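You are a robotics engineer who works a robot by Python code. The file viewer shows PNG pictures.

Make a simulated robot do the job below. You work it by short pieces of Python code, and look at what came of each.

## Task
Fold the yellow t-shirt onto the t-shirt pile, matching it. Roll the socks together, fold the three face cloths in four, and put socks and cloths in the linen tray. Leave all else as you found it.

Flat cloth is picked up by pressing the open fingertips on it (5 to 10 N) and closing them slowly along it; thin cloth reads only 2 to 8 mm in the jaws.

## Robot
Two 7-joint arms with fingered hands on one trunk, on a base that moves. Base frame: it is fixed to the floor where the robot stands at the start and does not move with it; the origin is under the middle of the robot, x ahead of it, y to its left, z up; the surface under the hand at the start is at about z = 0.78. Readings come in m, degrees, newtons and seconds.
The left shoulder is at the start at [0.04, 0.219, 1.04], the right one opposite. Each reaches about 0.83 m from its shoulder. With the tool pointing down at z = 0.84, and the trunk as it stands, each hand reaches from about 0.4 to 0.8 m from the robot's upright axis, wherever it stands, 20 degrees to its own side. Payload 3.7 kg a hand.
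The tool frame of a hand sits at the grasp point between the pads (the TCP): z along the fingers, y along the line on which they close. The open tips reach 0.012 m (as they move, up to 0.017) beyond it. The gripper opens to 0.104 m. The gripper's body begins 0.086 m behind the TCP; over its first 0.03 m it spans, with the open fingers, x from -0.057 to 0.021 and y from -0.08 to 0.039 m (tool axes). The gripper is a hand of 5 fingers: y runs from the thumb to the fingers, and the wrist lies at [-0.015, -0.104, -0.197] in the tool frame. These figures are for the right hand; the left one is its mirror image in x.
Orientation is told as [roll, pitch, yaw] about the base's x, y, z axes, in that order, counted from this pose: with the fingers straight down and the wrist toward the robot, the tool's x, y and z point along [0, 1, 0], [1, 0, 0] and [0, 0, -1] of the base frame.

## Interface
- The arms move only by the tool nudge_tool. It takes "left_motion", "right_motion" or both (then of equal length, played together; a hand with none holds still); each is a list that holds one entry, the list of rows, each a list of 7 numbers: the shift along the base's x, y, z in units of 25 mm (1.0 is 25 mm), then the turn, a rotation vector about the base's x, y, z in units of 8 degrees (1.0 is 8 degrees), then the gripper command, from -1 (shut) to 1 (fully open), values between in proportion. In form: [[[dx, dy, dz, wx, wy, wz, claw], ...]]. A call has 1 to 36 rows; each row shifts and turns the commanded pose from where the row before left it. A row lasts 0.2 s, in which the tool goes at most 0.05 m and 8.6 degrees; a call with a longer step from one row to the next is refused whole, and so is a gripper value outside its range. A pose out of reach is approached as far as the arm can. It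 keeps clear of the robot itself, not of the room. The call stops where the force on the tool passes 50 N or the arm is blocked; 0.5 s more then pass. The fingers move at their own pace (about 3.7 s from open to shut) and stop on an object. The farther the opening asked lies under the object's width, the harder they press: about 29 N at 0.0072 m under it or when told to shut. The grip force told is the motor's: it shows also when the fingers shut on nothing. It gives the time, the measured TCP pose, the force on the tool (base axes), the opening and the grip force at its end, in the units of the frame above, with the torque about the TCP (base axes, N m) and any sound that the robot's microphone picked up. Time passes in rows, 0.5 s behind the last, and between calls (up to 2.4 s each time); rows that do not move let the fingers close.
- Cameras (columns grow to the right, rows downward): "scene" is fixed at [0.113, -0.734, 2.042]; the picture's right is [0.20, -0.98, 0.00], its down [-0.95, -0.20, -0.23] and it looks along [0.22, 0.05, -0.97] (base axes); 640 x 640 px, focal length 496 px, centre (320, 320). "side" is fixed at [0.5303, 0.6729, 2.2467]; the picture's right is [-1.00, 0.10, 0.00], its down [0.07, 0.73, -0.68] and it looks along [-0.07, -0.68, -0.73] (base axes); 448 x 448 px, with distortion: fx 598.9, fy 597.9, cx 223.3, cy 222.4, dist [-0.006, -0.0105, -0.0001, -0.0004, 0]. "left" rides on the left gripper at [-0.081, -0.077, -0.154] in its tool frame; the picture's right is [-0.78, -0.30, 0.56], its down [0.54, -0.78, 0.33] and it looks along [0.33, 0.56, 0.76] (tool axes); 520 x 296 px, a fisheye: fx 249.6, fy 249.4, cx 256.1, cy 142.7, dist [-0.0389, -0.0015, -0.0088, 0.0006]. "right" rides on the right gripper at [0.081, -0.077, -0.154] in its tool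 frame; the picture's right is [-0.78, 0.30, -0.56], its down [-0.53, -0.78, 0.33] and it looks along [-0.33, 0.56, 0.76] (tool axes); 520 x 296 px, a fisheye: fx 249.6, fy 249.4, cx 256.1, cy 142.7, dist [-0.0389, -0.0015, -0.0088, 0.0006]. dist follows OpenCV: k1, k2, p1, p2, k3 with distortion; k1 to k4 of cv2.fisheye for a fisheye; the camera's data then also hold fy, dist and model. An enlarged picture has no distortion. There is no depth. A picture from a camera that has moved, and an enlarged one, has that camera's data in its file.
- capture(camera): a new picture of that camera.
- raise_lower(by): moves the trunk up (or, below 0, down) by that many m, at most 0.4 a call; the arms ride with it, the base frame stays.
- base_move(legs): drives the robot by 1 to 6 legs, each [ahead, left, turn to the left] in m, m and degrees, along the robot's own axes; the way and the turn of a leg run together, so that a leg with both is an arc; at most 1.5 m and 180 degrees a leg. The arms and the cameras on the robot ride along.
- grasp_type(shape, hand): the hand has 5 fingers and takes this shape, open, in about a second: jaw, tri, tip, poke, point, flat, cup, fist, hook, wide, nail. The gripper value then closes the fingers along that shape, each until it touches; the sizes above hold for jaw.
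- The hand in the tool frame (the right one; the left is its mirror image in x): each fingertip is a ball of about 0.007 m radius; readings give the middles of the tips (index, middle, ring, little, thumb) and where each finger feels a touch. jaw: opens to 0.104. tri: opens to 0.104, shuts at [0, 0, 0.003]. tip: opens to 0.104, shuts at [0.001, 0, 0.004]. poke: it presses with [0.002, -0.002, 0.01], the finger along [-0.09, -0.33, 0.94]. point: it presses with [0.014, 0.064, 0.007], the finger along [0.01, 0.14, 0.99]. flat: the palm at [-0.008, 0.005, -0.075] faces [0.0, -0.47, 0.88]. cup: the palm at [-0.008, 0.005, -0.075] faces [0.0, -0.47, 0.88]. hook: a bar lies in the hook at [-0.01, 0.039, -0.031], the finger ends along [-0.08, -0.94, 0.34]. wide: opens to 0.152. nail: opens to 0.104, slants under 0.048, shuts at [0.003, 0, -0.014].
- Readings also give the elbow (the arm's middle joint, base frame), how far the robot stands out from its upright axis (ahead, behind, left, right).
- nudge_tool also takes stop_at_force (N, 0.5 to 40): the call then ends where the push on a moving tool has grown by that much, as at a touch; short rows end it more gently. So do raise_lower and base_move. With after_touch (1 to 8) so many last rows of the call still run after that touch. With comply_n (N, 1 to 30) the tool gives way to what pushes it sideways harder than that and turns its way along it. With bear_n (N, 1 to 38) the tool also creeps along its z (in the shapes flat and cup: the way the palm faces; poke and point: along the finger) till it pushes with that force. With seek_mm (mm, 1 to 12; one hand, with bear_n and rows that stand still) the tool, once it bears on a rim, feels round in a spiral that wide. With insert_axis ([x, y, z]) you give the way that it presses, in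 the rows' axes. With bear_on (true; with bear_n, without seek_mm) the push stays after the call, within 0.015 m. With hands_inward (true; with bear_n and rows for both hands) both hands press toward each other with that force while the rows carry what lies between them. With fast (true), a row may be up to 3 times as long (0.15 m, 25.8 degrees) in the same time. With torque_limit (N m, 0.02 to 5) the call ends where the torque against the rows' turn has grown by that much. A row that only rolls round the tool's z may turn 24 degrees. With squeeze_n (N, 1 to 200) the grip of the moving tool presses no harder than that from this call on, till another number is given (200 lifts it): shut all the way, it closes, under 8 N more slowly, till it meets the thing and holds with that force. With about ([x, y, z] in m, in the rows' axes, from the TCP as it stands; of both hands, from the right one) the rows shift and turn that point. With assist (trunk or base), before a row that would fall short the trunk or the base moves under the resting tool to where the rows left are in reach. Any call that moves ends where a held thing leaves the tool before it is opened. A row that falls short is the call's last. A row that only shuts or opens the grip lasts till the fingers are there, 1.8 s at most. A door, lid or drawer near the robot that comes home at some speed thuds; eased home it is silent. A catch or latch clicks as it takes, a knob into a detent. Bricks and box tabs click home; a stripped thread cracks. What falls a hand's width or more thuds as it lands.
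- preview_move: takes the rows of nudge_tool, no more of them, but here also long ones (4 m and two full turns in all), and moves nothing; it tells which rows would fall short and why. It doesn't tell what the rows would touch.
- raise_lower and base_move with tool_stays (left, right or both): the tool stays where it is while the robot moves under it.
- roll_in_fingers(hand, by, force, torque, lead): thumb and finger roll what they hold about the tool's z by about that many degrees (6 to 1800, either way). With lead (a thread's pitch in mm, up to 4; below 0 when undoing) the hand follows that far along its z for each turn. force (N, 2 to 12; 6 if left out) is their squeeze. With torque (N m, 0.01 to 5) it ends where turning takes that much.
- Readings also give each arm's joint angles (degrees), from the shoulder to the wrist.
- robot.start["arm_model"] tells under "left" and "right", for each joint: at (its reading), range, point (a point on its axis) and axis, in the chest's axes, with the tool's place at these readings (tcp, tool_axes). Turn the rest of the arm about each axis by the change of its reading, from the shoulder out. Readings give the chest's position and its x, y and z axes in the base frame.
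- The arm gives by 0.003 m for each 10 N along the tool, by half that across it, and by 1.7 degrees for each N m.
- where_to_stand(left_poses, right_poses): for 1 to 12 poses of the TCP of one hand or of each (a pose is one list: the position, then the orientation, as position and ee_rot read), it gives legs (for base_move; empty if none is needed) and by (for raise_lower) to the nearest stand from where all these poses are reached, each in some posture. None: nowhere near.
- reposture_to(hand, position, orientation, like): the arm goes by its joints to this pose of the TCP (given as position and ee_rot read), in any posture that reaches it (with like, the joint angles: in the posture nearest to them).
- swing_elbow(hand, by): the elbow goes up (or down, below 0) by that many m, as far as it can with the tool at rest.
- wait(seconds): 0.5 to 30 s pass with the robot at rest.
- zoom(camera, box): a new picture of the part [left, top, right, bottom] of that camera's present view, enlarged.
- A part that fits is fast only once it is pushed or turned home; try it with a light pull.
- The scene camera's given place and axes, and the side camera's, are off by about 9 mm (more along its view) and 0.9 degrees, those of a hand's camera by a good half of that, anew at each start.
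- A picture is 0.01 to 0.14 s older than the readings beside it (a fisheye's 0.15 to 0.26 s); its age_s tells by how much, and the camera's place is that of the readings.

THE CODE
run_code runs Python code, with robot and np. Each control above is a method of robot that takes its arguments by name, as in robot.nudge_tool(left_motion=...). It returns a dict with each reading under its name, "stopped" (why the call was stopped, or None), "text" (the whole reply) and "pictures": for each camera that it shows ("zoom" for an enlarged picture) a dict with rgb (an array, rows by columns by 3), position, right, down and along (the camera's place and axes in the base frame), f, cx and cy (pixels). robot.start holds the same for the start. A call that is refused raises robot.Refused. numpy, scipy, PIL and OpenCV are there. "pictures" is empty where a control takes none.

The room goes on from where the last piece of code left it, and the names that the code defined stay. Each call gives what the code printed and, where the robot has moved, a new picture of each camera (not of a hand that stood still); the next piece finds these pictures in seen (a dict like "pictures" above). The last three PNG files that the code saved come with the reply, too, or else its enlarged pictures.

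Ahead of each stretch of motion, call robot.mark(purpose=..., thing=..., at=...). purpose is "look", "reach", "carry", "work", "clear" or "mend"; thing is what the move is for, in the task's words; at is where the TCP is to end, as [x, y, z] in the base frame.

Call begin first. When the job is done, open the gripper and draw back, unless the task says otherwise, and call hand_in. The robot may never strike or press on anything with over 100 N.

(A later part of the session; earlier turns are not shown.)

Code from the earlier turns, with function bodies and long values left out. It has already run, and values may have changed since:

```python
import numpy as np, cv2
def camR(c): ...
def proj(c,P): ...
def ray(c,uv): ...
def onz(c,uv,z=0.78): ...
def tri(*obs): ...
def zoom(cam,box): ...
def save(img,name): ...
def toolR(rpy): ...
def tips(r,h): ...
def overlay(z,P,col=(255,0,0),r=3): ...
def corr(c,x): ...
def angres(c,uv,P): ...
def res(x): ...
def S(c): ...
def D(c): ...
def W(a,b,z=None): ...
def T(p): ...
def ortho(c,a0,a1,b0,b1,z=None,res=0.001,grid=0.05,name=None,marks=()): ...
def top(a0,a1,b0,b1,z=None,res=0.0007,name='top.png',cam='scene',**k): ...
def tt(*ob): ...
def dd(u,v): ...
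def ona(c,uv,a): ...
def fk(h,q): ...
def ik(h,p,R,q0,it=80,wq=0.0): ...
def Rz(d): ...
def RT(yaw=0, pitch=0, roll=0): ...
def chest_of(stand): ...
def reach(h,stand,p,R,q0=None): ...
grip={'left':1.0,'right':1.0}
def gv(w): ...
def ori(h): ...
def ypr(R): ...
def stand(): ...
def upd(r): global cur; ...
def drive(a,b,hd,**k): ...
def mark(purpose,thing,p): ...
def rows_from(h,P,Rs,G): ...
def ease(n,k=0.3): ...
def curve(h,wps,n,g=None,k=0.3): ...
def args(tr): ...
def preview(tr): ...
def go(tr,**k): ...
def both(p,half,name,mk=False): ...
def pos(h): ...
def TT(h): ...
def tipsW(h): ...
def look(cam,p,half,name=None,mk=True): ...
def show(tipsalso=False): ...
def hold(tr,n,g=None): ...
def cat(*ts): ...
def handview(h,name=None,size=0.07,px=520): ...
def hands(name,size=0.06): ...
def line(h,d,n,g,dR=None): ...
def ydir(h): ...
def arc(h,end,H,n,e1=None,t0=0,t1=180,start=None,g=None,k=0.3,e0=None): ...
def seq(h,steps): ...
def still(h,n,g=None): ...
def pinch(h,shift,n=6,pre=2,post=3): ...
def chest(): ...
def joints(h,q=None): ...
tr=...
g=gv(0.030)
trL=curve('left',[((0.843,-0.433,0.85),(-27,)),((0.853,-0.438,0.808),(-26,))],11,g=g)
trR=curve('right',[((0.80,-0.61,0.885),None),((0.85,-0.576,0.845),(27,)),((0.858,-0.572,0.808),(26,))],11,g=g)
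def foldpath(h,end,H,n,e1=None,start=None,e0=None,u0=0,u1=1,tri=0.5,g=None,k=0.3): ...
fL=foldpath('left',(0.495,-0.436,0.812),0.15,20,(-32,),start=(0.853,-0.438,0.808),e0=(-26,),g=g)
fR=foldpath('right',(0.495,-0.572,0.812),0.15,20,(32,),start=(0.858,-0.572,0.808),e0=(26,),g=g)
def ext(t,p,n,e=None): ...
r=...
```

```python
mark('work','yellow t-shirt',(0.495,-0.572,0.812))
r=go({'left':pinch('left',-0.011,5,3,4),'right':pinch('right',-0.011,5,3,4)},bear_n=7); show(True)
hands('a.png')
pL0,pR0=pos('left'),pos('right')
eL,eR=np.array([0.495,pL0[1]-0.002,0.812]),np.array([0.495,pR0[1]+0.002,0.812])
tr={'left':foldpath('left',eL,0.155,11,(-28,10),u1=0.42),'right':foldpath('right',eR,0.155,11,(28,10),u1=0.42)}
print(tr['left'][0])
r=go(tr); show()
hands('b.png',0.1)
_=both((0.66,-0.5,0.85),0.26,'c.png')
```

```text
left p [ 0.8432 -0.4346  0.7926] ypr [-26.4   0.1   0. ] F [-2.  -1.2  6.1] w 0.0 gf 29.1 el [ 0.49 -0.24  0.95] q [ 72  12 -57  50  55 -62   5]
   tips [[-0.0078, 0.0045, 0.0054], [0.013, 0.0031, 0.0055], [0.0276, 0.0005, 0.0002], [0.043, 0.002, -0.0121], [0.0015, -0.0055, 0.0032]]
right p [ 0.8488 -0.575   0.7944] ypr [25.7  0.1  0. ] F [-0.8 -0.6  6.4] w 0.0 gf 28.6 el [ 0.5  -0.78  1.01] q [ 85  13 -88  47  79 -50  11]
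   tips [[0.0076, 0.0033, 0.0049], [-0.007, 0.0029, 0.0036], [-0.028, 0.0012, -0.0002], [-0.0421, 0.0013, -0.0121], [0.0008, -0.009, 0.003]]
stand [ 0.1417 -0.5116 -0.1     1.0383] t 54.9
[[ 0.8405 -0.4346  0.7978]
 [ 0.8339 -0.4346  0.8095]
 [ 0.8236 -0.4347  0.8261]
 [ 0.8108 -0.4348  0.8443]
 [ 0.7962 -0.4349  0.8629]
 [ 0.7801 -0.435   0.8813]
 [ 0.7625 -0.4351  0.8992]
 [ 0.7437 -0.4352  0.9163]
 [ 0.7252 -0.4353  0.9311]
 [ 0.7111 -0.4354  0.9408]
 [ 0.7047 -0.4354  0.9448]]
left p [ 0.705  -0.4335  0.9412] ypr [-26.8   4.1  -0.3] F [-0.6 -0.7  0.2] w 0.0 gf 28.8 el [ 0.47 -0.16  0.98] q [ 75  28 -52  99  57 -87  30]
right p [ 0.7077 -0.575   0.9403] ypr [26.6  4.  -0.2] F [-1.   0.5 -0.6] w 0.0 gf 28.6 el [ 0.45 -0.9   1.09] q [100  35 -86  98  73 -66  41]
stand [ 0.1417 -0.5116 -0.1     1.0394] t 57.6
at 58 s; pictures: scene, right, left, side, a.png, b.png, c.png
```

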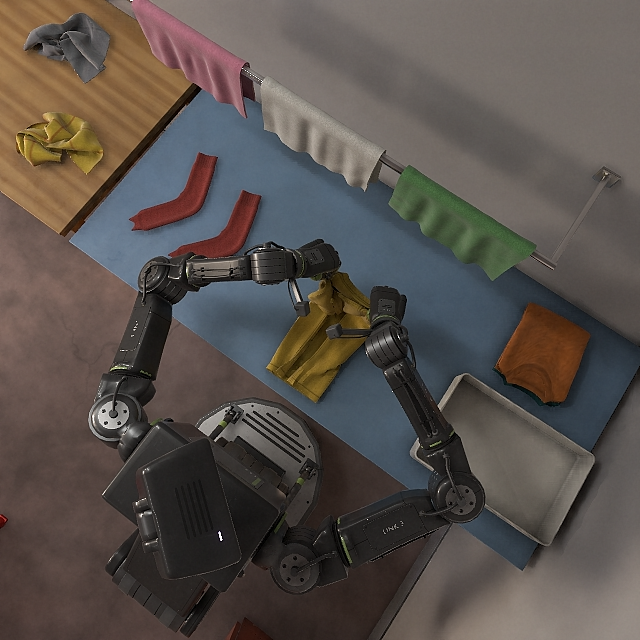

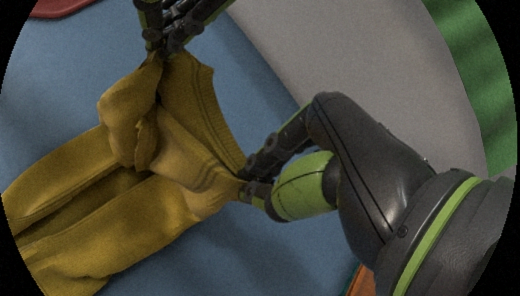

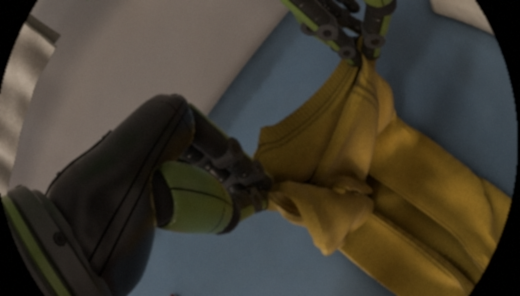

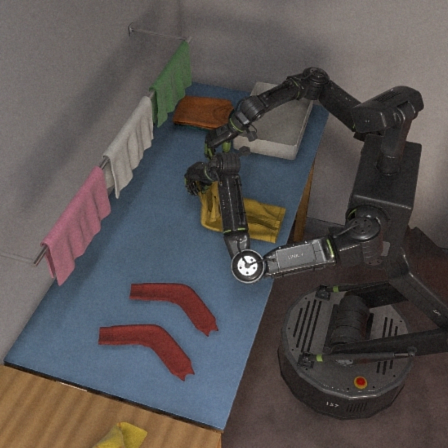

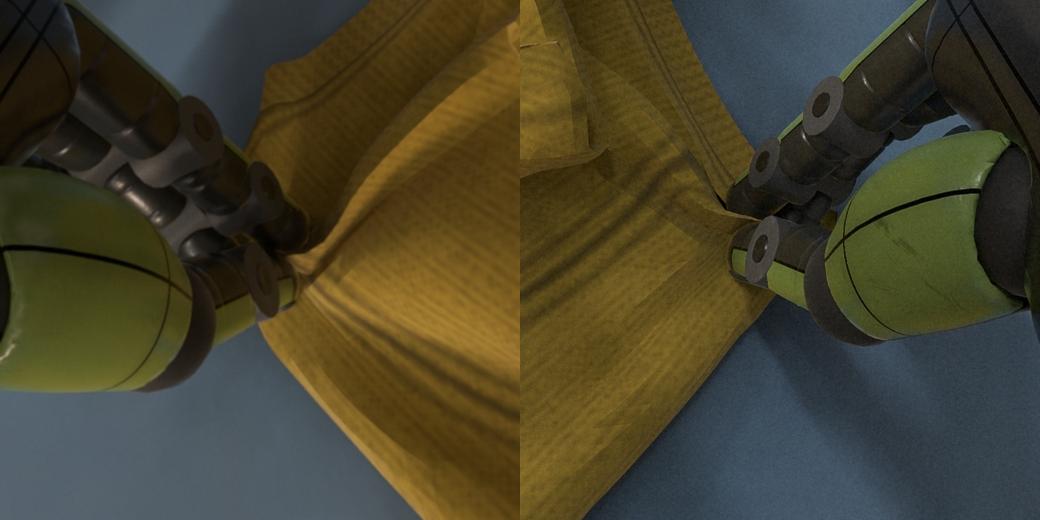

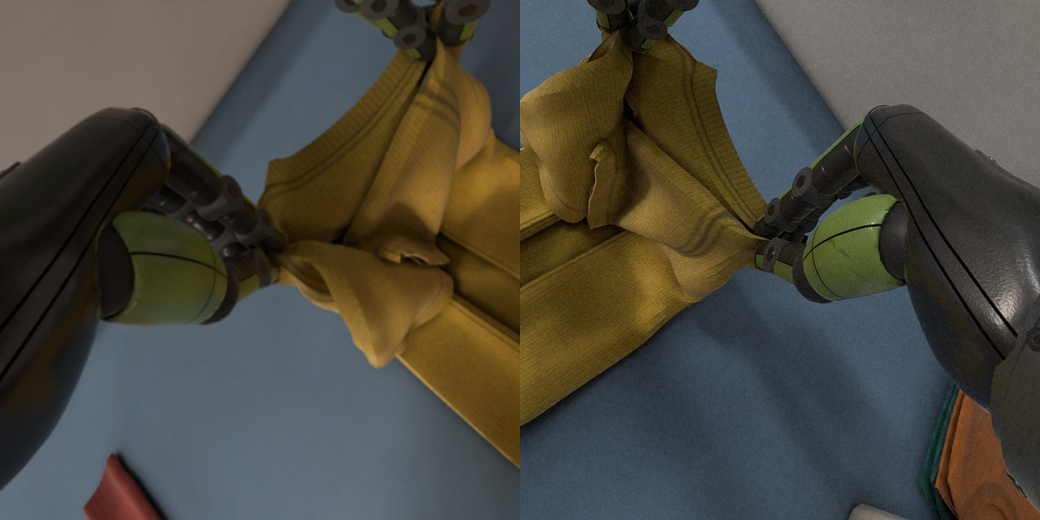

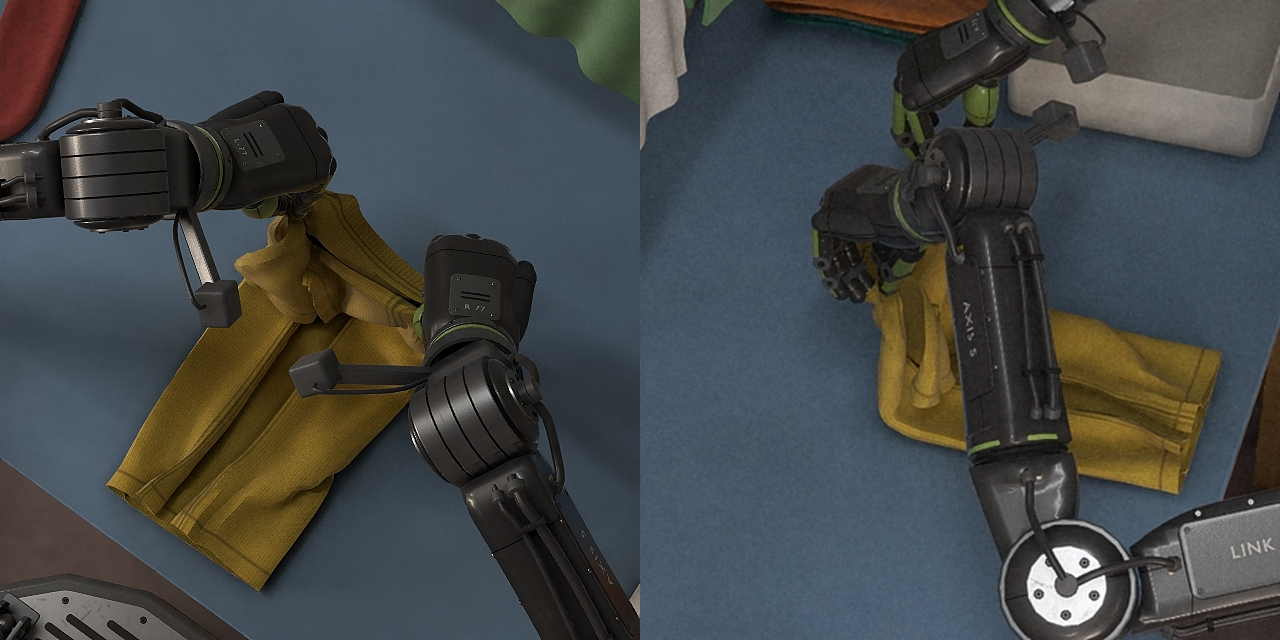

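```python
r=upd(robot.base_move(legs=[[-0.09,0,0]])); show()
bl,br=pos('left')[1],pos('right')[1]
trL=curve('left',[((0.555,-0.434,0.89),None),((0.515,-0.434,0.845),None),((0.495,-0.434,0.817),(-28,28))],12)
trR=curve('right',[((0.558,-0.575,0.89),None),((0.518,-0.575,0.845),None),((0.498,-0.575,0.817),(28,28))],12)
pv=preview({'left':trL,'right':trR})
if 'every row is in reach' in pv['text']:
    r=go({'left':trL,'right':trR}); show()
hands('b.png',0.1)
_=both((0.56,-0.5,0.8),0.2,'c.png')
_=top(0.38,0.8,-0.7,-0.3,res=0.0005,z=0.795,name='a.png')
```

```text
left p [ 0.6133 -0.4346  0.941 ] ypr [-27.    4.1  -0.3] F [-0.3 -0.7  0.3] w 0.0 gf 29.2 el [ 0.38 -0.16  0.98] q [ 75  28 -52  99  57 -87  30]
right p [ 0.6164 -0.5766  0.9403] ypr [26.5  4.4 -0.1] F [-0.9  0.1 -0.9] w 0.0 gf 28.9 el [ 0.36 -0.9   1.09] q [100  35 -86  98  73 -66  41]
stand [ 0.0576 -0.5098  0.      1.0396] t 60.8
every row is in reach
left fingertips at the last pose, as now bent (base frame): [[0.271, -0.605, 0.815], [0.287, -0.591, 0.814], [0.296, -0.578, 0.817], [0.305, -0.566, 0.829], [0.272, -0.592, 0.812]]
right fingertips at the last pose, as now bent (base frame): [[0.225, -0.718, 0.815], [0.226, -0.732, 0.815], [0.223, -0.754, 0.817], [0.219, -0.768, 0.829], [0.214, -0.725, 0.811]]
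left p [ 0.4956 -0.4343  0.8176] ypr [-28.   28.1  -0.1] F [ 0.2 -0.1  1.2] w 0.0 gf 29.0 el [ 0.24 -0.07  0.86] q [ 36  47 -54 138  12 -62  51]
right p [ 0.4983 -0.5741  0.8176] ypr [28.1 27.7  0.2] F [-0.9 -0.1 -0.9] w 0.0 gf 28.9 el [ 0.29 -0.97  0.97] q [ 70  52 -92 137   6 -59  78]
stand [ 0.0577 -0.5097  0.      1.0403] t 64.4
at 64 s; pictures: scene, right, left, side, b.png, c.png, a.png
```

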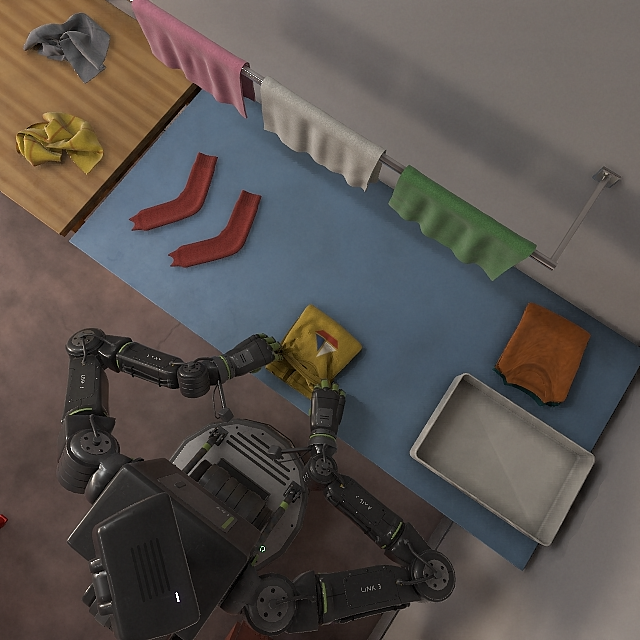

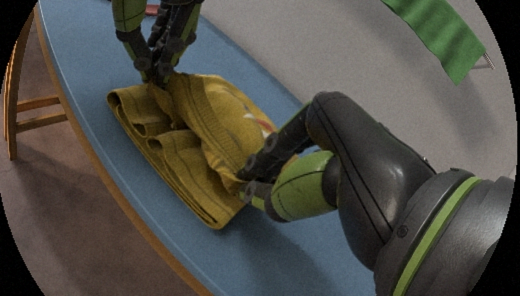

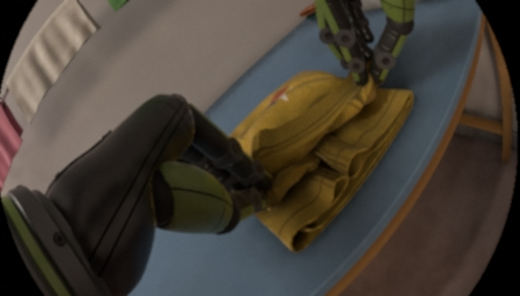

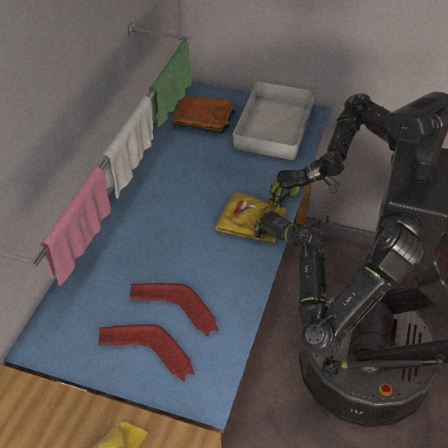

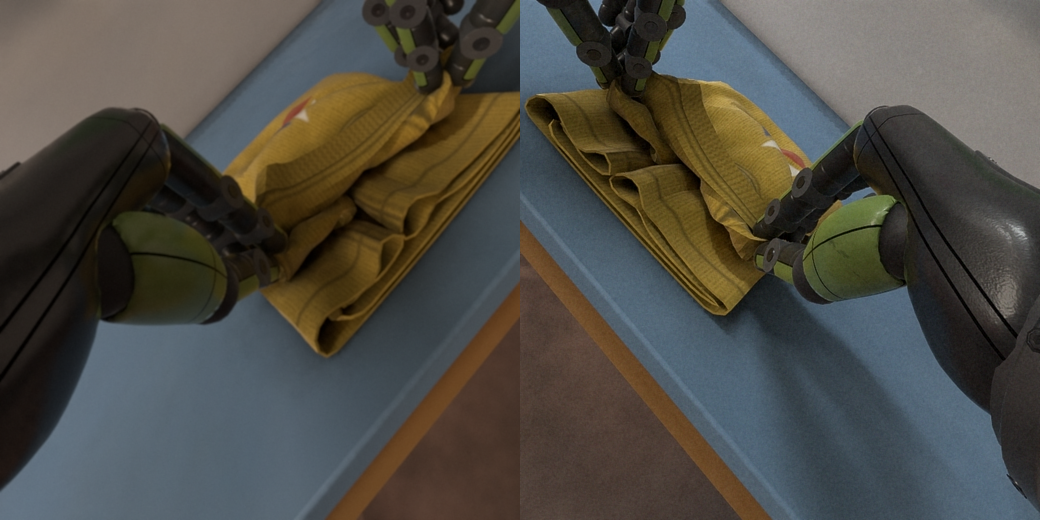

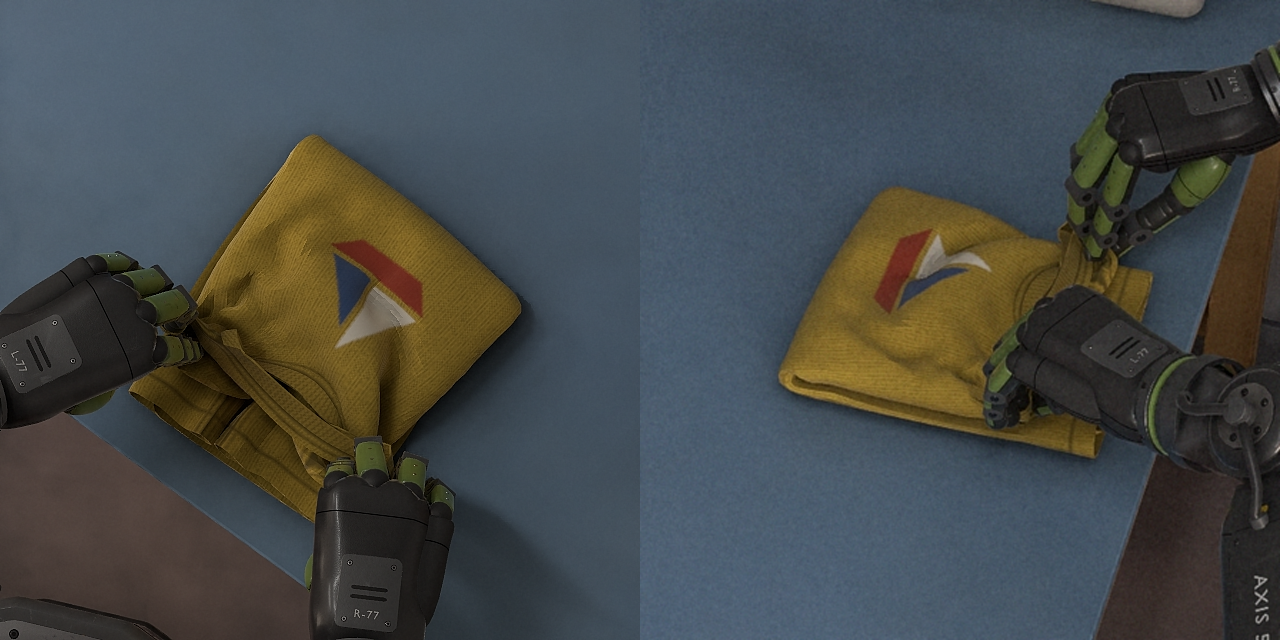

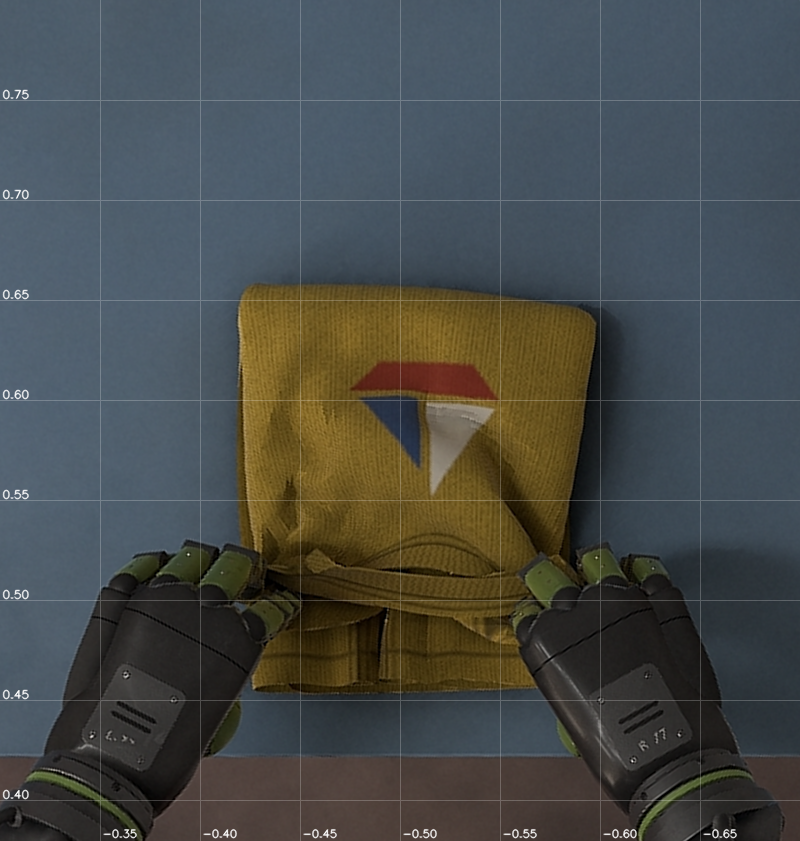

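```python
g=gv(0.030)
tr={'left':seq('left',[(6,(0.485,-0.437,0.811),(-27,8),g),(6,(0.437,-0.434,0.809),(-27,0),g),(4,(0.44,-0.42,0.85),(-27,0),g)]),
    'right':seq('right',[(6,(0.487,-0.573,0.811),(27,8),g),(6,(0.439,-0.574,0.809),(27,0),g),(4,(0.44,-0.585,0.85),(27,0),g)])}
pv=preview(tr)
mark('clear','yellow t-shirt',(0.44,-0.585,0.85))
if 'every row is in reach' in pv['text']:
    r=go(tr); show()
hands('b.png',0.1)
_=both((0.53,-0.5,0.8),0.18,'c.png',True)
_=top(0.38,0.8,-0.7,-0.3,res=0.0005,z=0.795,name='a.png')
```

```text
every row is in reach
left fingertips at the last pose, as now bent (base frame): [[0.225, -0.569, 0.845], [0.241, -0.554, 0.844], [0.25, -0.543, 0.85], [0.263, -0.535, 0.862], [0.226, -0.555, 0.847]]
right fingertips at the last pose, as now bent (base frame): [[0.165, -0.705, 0.846], [0.166, -0.719, 0.846], [0.164, -0.741, 0.85], [0.166, -0.754, 0.862], [0.154, -0.712, 0.847]]
left p [ 0.4396 -0.4198  0.8501] ypr [-27.2  -0.2   0.2] F [-0.6 -0.5  0.3] w 0.0312 gf 0.0 el [ 0.32 -0.11  0.91] q [ 57  39 -52 137  51 -98  50]
right p [ 0.4396 -0.5855  0.8507] ypr [27.   0.5 -0.2] F [-0.8 -0.1 -0.5] w 0.033 gf 0.1 el [ 0.33 -0.94  1.04] q [ 90  46 -88 137  57 -76  69]
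stand [ 0.0577 -0.5097  0.      1.0389] t 68.0
at 68 s; pictures: scene, right, left, side, b.png, c.png, a.png
```

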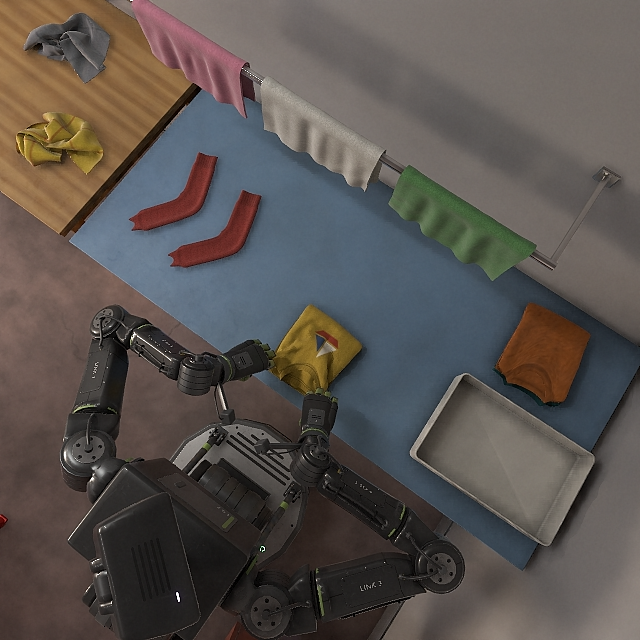

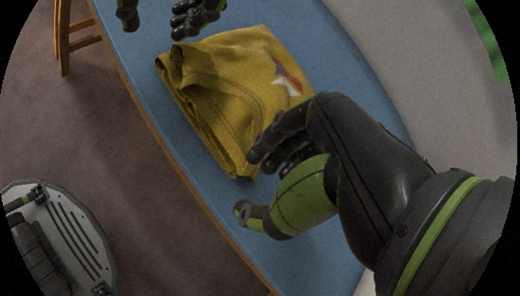

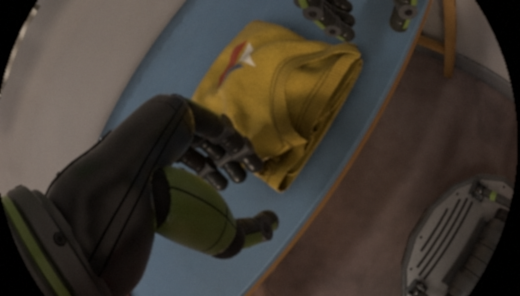

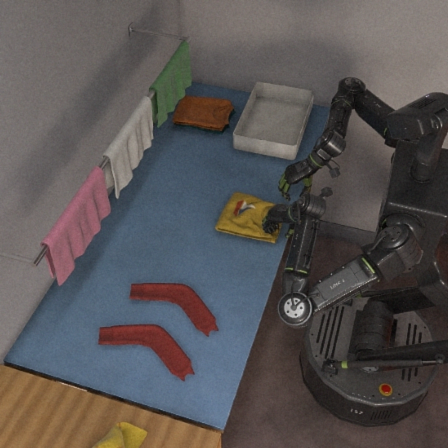

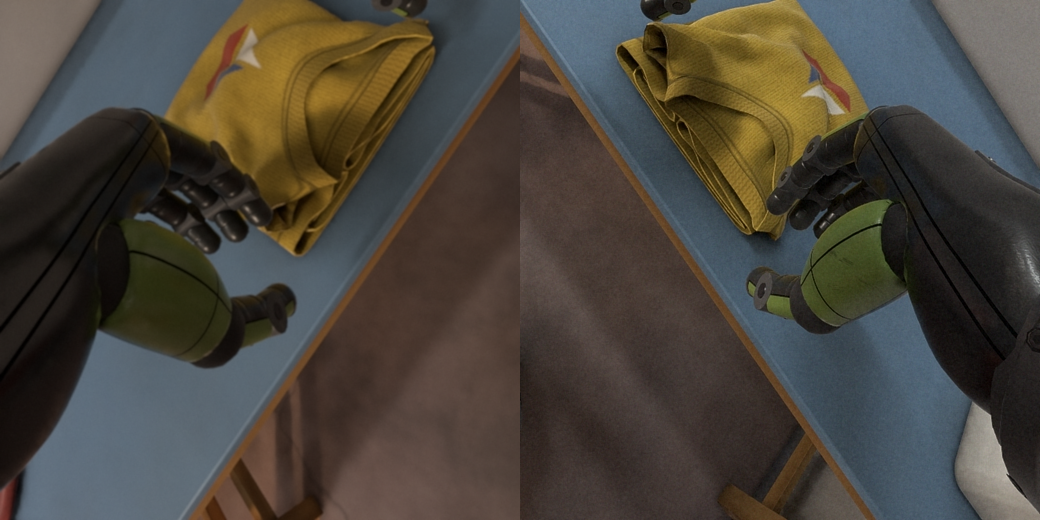

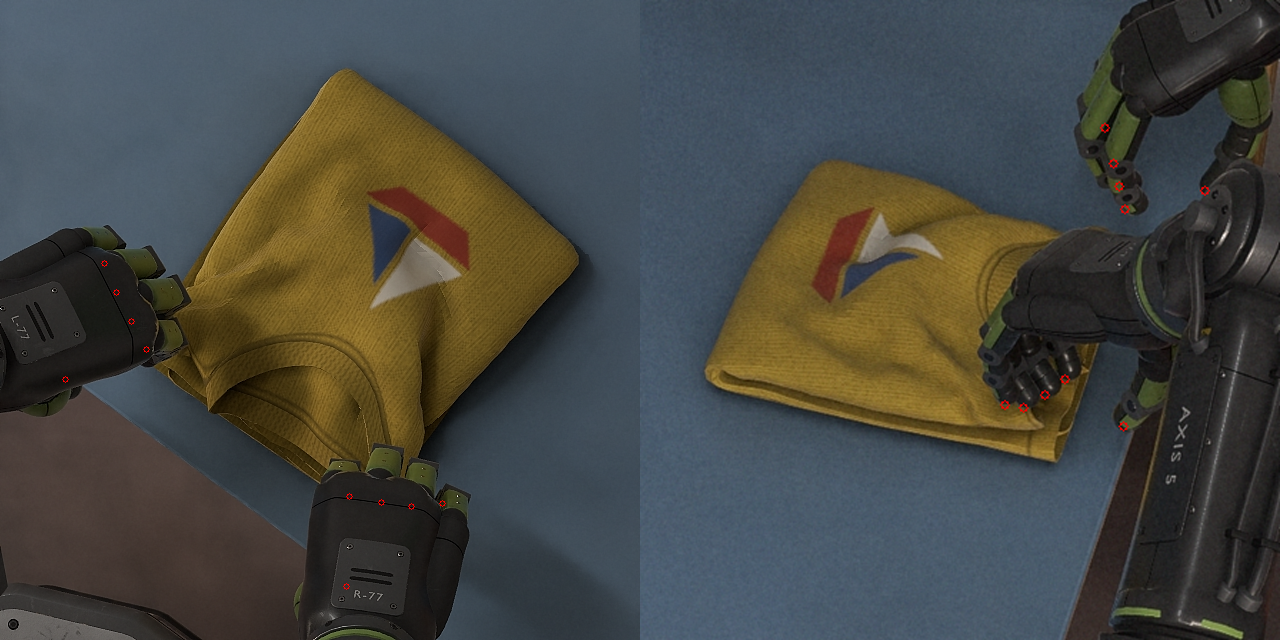

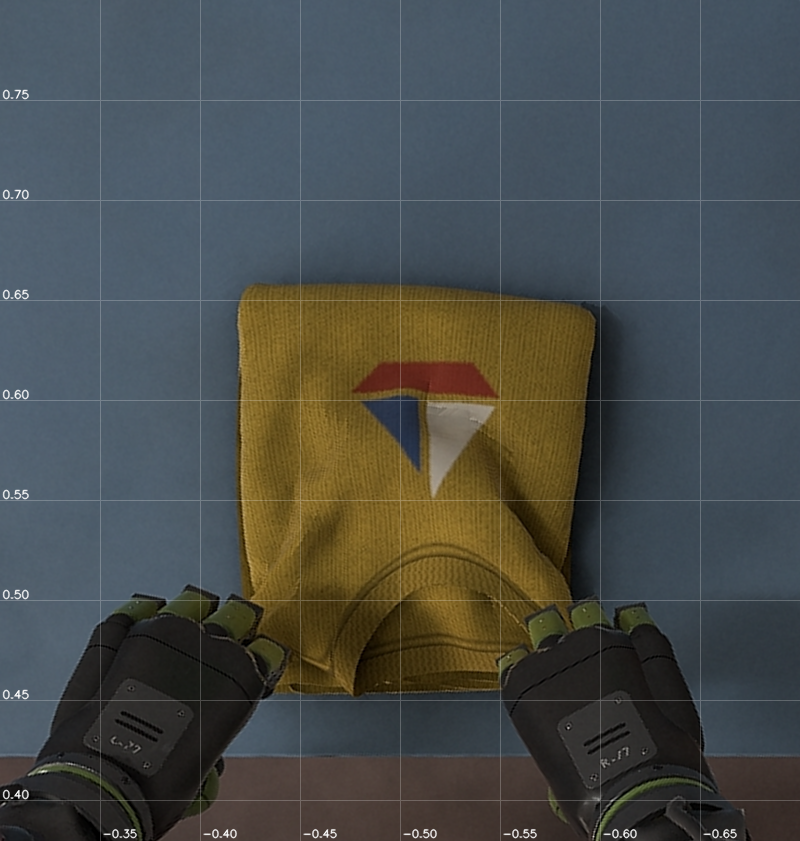

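```python
OFF=np.array([0.004,0.003,0.0])
g=gv(0.040)
trL=curve('left',[((0.474,-0.441,0.84),None),((0.484,-0.447,0.812),(-28,0))],7,g=g)
trR=curve('right',[((0.475,-0.568,0.84),None),((0.485,-0.563,0.812),(28,0))],7,g=g)
pv=preview({'left':trL,'right':trR})
mark('reach','yellow t-shirt',(0.485,-0.563,0.797))
if 'every row is in reach' in pv['text']:
    r=go({'left':trL,'right':trR}); show()
    r=go({'left':still('left',8),'right':still('right',8)},bear_n=8); show(True)
hands('b.png',0.06)
_=both((0.5,-0.5,0.8),0.13,'c.png',True)
```

```text
every row is in reach
left fingertips at the last pose, as now bent (base frame): [[0.271, -0.624, 0.808], [0.284, -0.614, 0.808], [0.297, -0.603, 0.812], [0.31, -0.595, 0.824], [0.247, -0.586, 0.808]]
right fingertips at the last pose, as now bent (base frame): [[0.238, -0.703, 0.807], [0.239, -0.72, 0.807], [0.24, -0.737, 0.81], [0.245, -0.751, 0.823], [0.192, -0.712, 0.809]]
left p [ 0.4848 -0.4465  0.8119] ypr [-27.7   0.1   0. ] F [-0.6 -0.7  0.5] w 0.0398 gf 0.1 el [ 0.32 -0.13  0.89] q [ 54  34 -56 126  44 -90  45]
right p [ 0.4846 -0.5631  0.8112] ypr [28.1 -0.3 -0.3] F [-1.1 -0.  -0.4] w 0.0407 gf 0.1 el [ 0.35 -0.92  1.02] q [ 85  39 -91 125  52 -71  63]
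stand [ 0.0577 -0.5097  0.      1.0389] t 69.8
left p [ 0.4844 -0.4469  0.7975] ypr [-27.7   0.6  -0.1] F [-0.9 -0.4  6.3] w 0.0403 gf 0.0 el [ 0.32 -0.13  0.88] q [ 52  35 -57 126  41 -88  45]
   tips [[-0.0057, 0.0266, 0.0046], [0.0103, 0.0275, 0.0041], [0.0275, 0.0268, -0.0001], [0.0428, 0.0289, -0.0124], [0.0004, -0.0283, 0.0021]]
right p [ 0.4861 -0.5627  0.7983] ypr [28.   0.5  0.1] F [-2.  -0.9  7.7] w 0.0376 gf 0.0 el [ 0.35 -0.92  1.01] q [ 83  40 -92 124  49 -69  64]
   tips [[0.0059, 0.0261, 0.0039], [-0.012, 0.0258, 0.004], [-0.0278, 0.0269, 0.0013], [-0.0426, 0.0286, -0.0117], [-0.0002, -0.0274, 0.0024]]
stand [ 0.0577 -0.5097  0.      1.0389] t 71.9
at 72 s; pictures: scene, right, left, side, b.png, c.png
```

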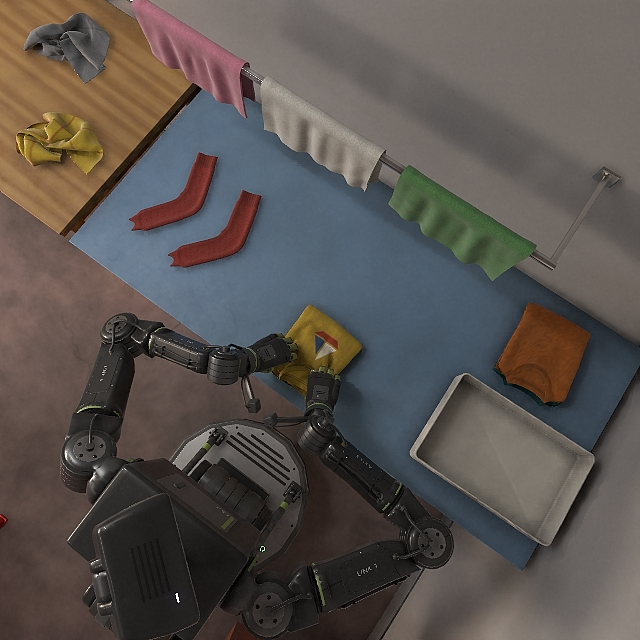

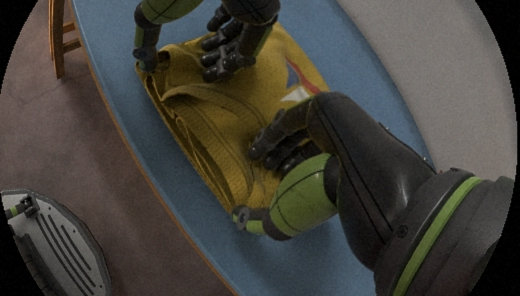

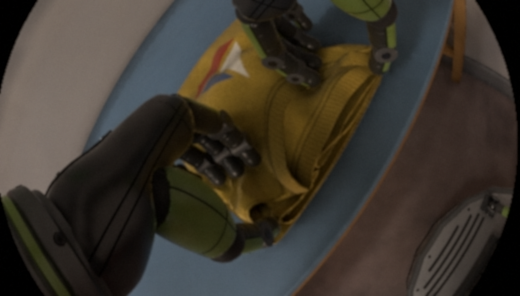

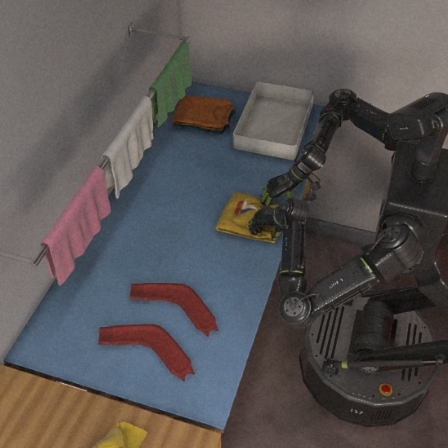

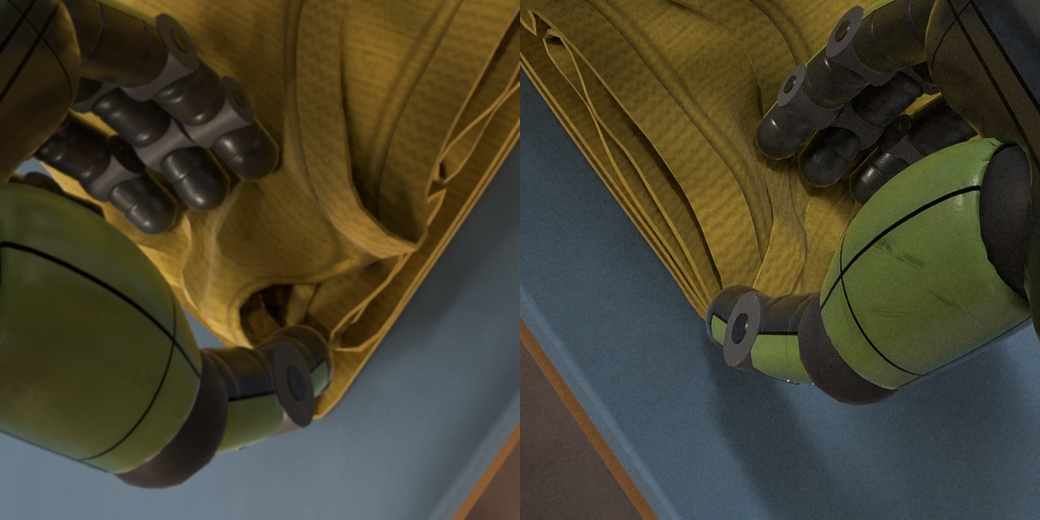

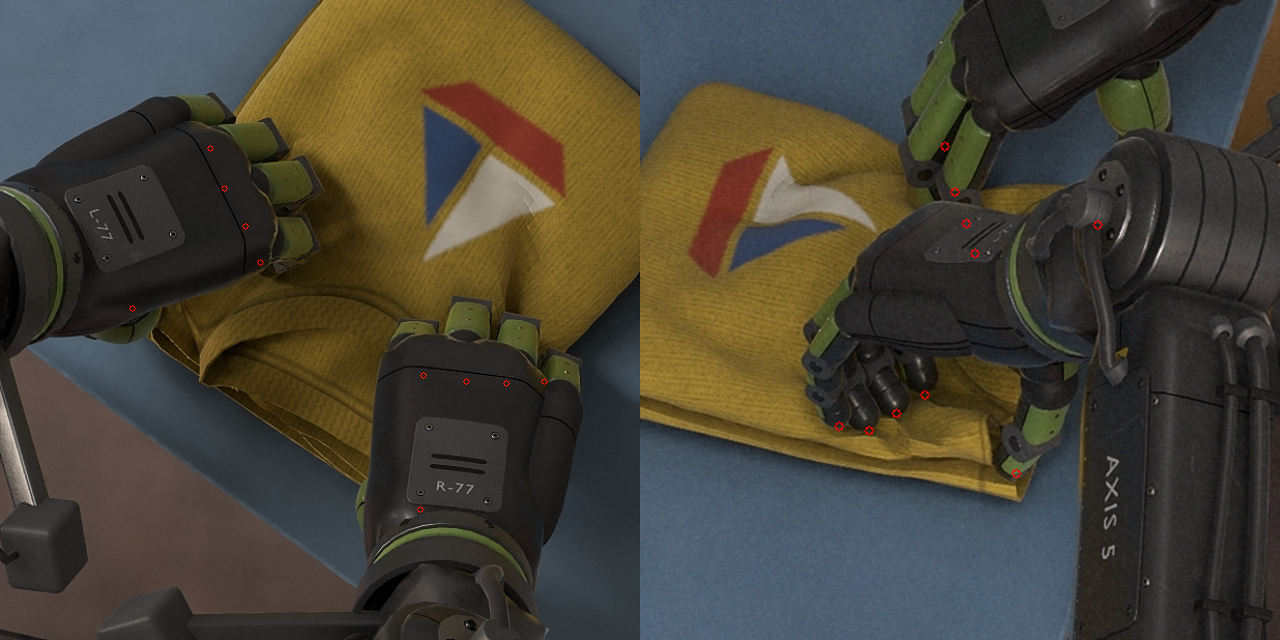

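```python
def scoop(h,dh,w0,pmax=20,pre=3,step=0.0045,post=3,dz=0.0):
    e=ypr(ori(h)); F=pos(h)+ori(h)@np.array([0,w0/2+0.007,0.004])+[0,0,dz]
    P=[];Rs=[];G=[]
    def add(w,pt,g):
        R=RT(e[0],pt,0); P.append(F-R@np.array([0,w/2+0.007,0.004])); Rs.append(R); G.append(g)
    p0=np.degrees(np.arcsin(dh/(w0+0.014)))
    for i in range(1,pre+1): add(w0,e[1]+(p0-e[1])*min(1,i/(pre-1)),grip[h])
    w=w0
    while w>0.010:
        w-=step; add(max(w,0.006),min(pmax,np.degrees(np.arcsin(min(1,dh/(w+0.014))))),gv(w) if w>0.012 else -1.0)
    for i in range(post): P.append(P[-1]);Rs.append(Rs[-1]);G.append(-1.0)
    return np.array(P),Rs,G
tr={'left':scoop('left',0.007,0.04),'right':scoop('right',0.007,0.04)}
pv=preview(tr)
mark('carry','yellow t-shirt',(0.80,-1.04,0.84))
r=go(tr,bear_n=9); show(True)
hands('a.png',0.06)
tr={h:curve(h,[(pos(h)+[0.02,0,0.06],None)],6) for h in('left','right')}
r=go(tr); show()
hands('b.png',0.09)
_=both((0.53,-0.5,0.82),0.15,'c.png')
```

```text
every row is in reach
left fingertips at the last pose, as now bent (base frame): [[0.284, -0.64, 0.795], [0.297, -0.629, 0.795], [0.309, -0.618, 0.799], [0.32, -0.607, 0.811], [0.255, -0.595, 0.78]]
right fingertips at the last pose, as now bent (base frame): [[0.257, -0.701, 0.794], [0.258, -0.718, 0.794], [0.259, -0.735, 0.798], [0.259, -0.75, 0.811], [0.206, -0.711, 0.779]]
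left p [ 0.4972 -0.4543  0.7924] ypr [-28.   18.2   0.4] F [-1.4 -0.7  7.8] w 0.011 gf 29.4 el [ 0.27 -0.1   0.86] q [ 42  40 -58 131  20 -72  48]
   tips [[-0.0002, 0.012, 0.0039], [0.0115, 0.0129, 0.002], [0.0282, 0.0075, 0.001], [0.0423, 0.0095, -0.0122], [-0.0001, -0.0021, -0.002]]
right p [ 0.4975 -0.5551  0.7924] ypr [28.  18.  -0.2] F [-2.6 -1.9  8. ] w 0.0117 gf 29.0 el [ 0.33 -0.94  0.97] q [ 73  44 -92 130  20 -64  73]
   tips [[0.0085, 0.0149, 0.0039], [-0.011, 0.0144, 0.0046], [-0.0277, 0.0098, -0.0001], [-0.0422, 0.0125, -0.0124], [0.0039, 0.0009, -0.0021]]
stand [ 0.0577 -0.5098  0.      1.0389] t 75.0
left p [ 0.5187 -0.4536  0.8478] ypr [-27.9  17.6   0.3] F [-0.4  0.1  0.6] w 0.0048 gf 29.4 el [ 0.31 -0.11  0.88] q [ 51  37 -54 130  31 -78  45]
right p [ 0.5189 -0.5561  0.8472] ypr [27.9 17.4  0.1] F [-1.1  0.1 -0.9] w 0.0075 gf 29.4 el [ 0.33 -0.94  1.  ] q [ 80  44 -87 129  33 -64  68]
stand [ 0.0577 -0.5097  0.      1.0389] t 77.0
at 77 s; pictures: scene, right, left, side, a.png, b.png, c.png
```

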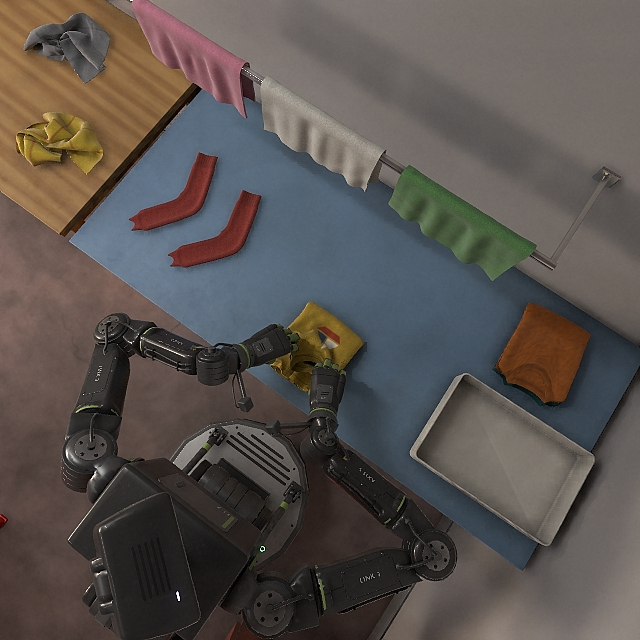

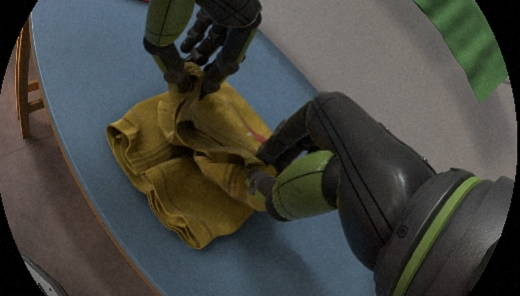

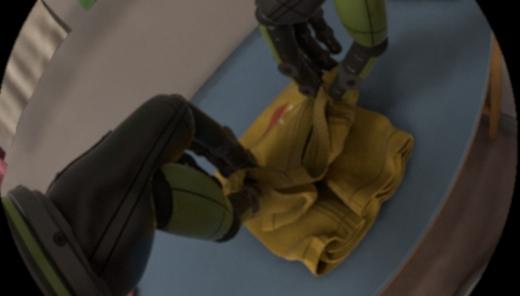

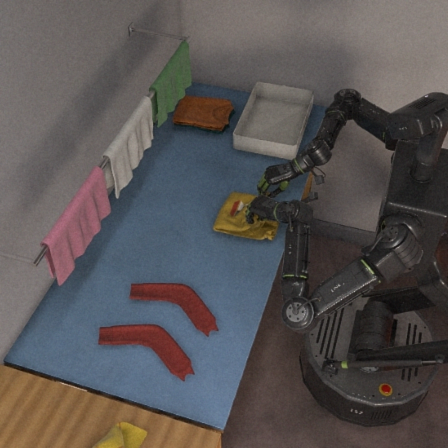

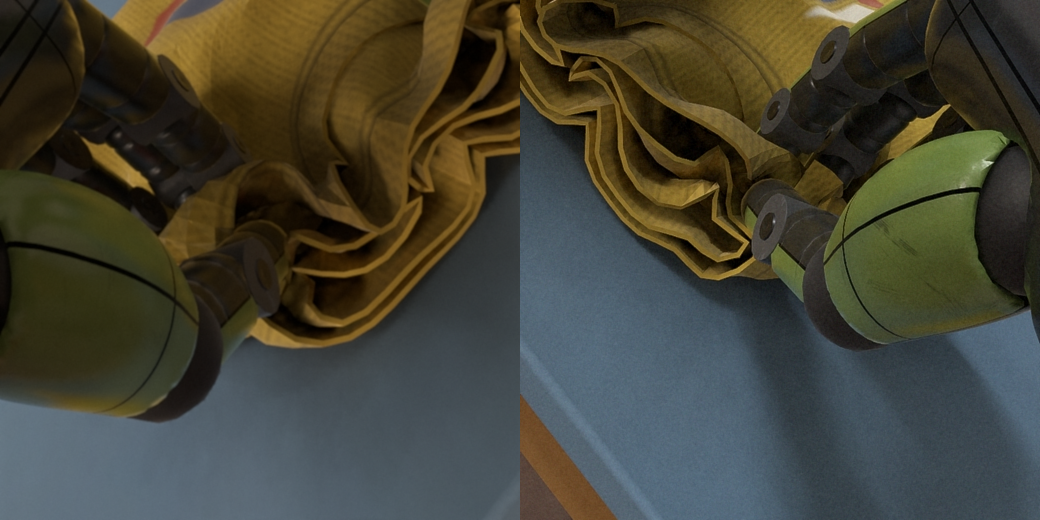

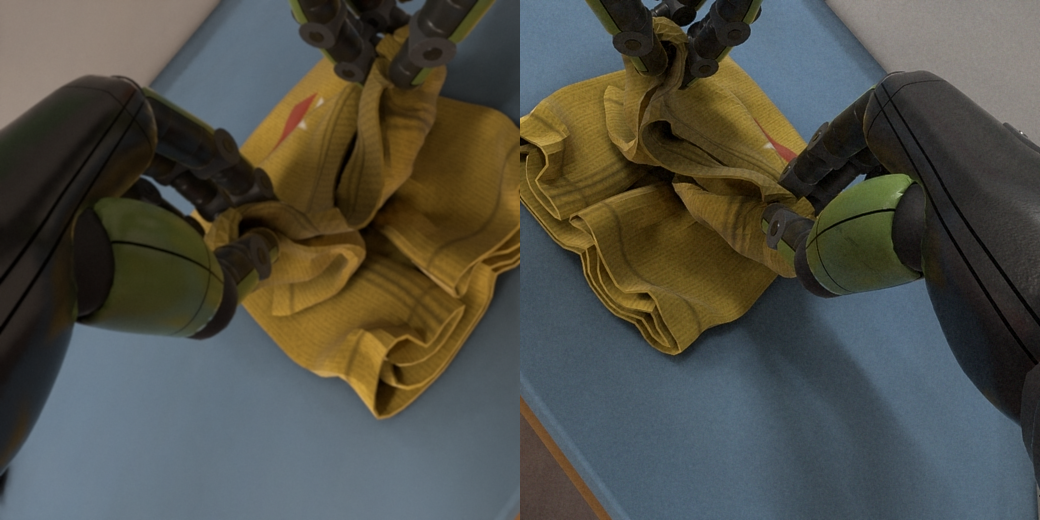

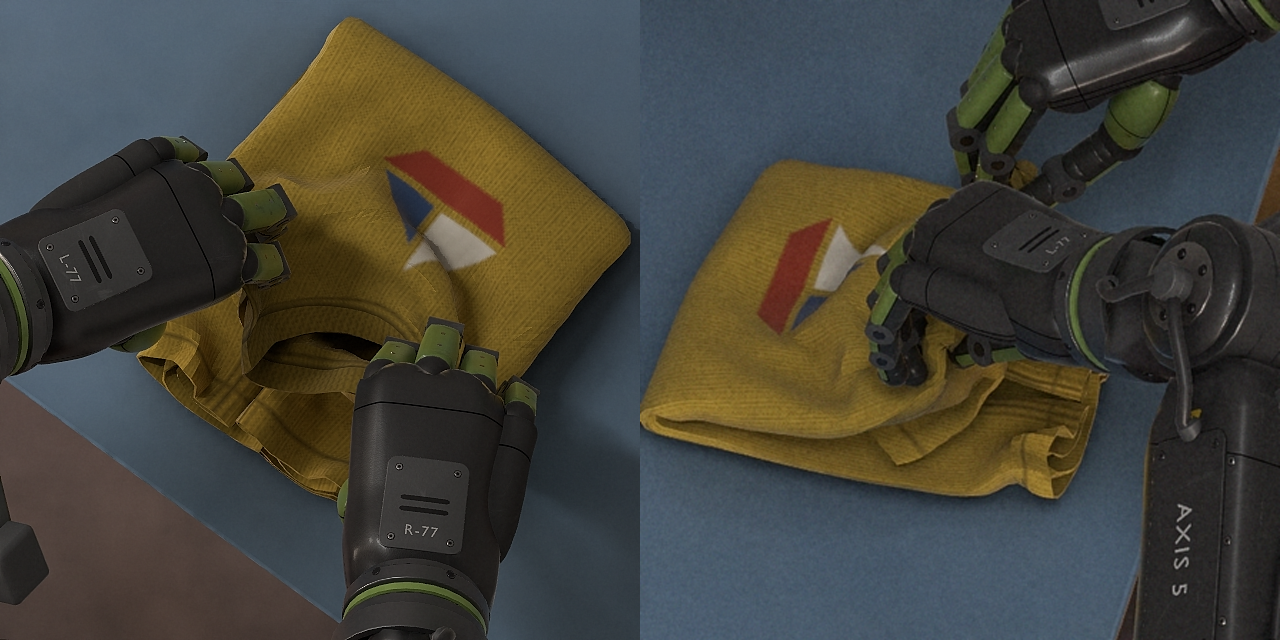

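```python
g=gv(0.045)
tr={'left':seq('left',[(4,(0.497,-0.447,0.815),(-28,14),-1),(2,(0.490,-0.445,0.806),(-28,10),-1),(7,(0.478,-0.440,0.806),(-27,4),g),(5,(0.438,-0.430,0.805),(-26,0),g),(4,(0.45,-0.425,0.85),(-24,0),g)]),
    'right':seq('right',[(4,(0.497,-0.562,0.815),(28,14),-1),(2,(0.490,-0.564,0.806),(28,10),-1),(7,(0.478,-0.569,0.806),(27,4),g),(5,(0.438,-0.577,0.805),(26,0),g),(4,(0.45,-0.585,0.85),(24,0),g)])}
pv=preview(tr)
mark('mend','yellow t-shirt',(0.45,-0.585,0.85))
if 'every row is in reach' in pv['text']:
    r=go(tr); show()
hands('b.png',0.1)
_=both((0.53,-0.5,0.8),0.16,'c.png')
_=top(0.38,0.8,-0.7,-0.3,res=0.0005,z=0.795,name='a.png')
```

```text
every row is in reach
left fingertips at the last pose, as now bent (base frame): [[0.241, -0.584, 0.845], [0.255, -0.572, 0.845], [0.262, -0.554, 0.85], [0.273, -0.546, 0.862], [0.238, -0.569, 0.851]]
right fingertips at the last pose, as now bent (base frame): [[0.191, -0.715, 0.845], [0.187, -0.728, 0.847], [0.183, -0.743, 0.849], [0.184, -0.758, 0.862], [0.177, -0.714, 0.852]]
left p [ 0.4493 -0.4253  0.8497] ypr [-23.9  -0.   -0.1] F [-0.4 -0.6  0.1] w 0.0462 gf 0.1 el [ 0.32 -0.12  0.9 ] q [  56   36  -52  135   48 -100   52]
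right p [ 0.4495 -0.5854  0.8505] ypr [24.3 -0.1 -0.1] F [-1.2 -0.2 -0.7] w 0.0455 gf 0.0 el [ 0.34 -0.94  1.03] q [ 88  44 -86 134  57 -78  69]
stand [ 0.0577 -0.5097  0.      1.0391] t 82.0
at 82 s; pictures: scene, right, left, side, b.png, c.png, a.png
```

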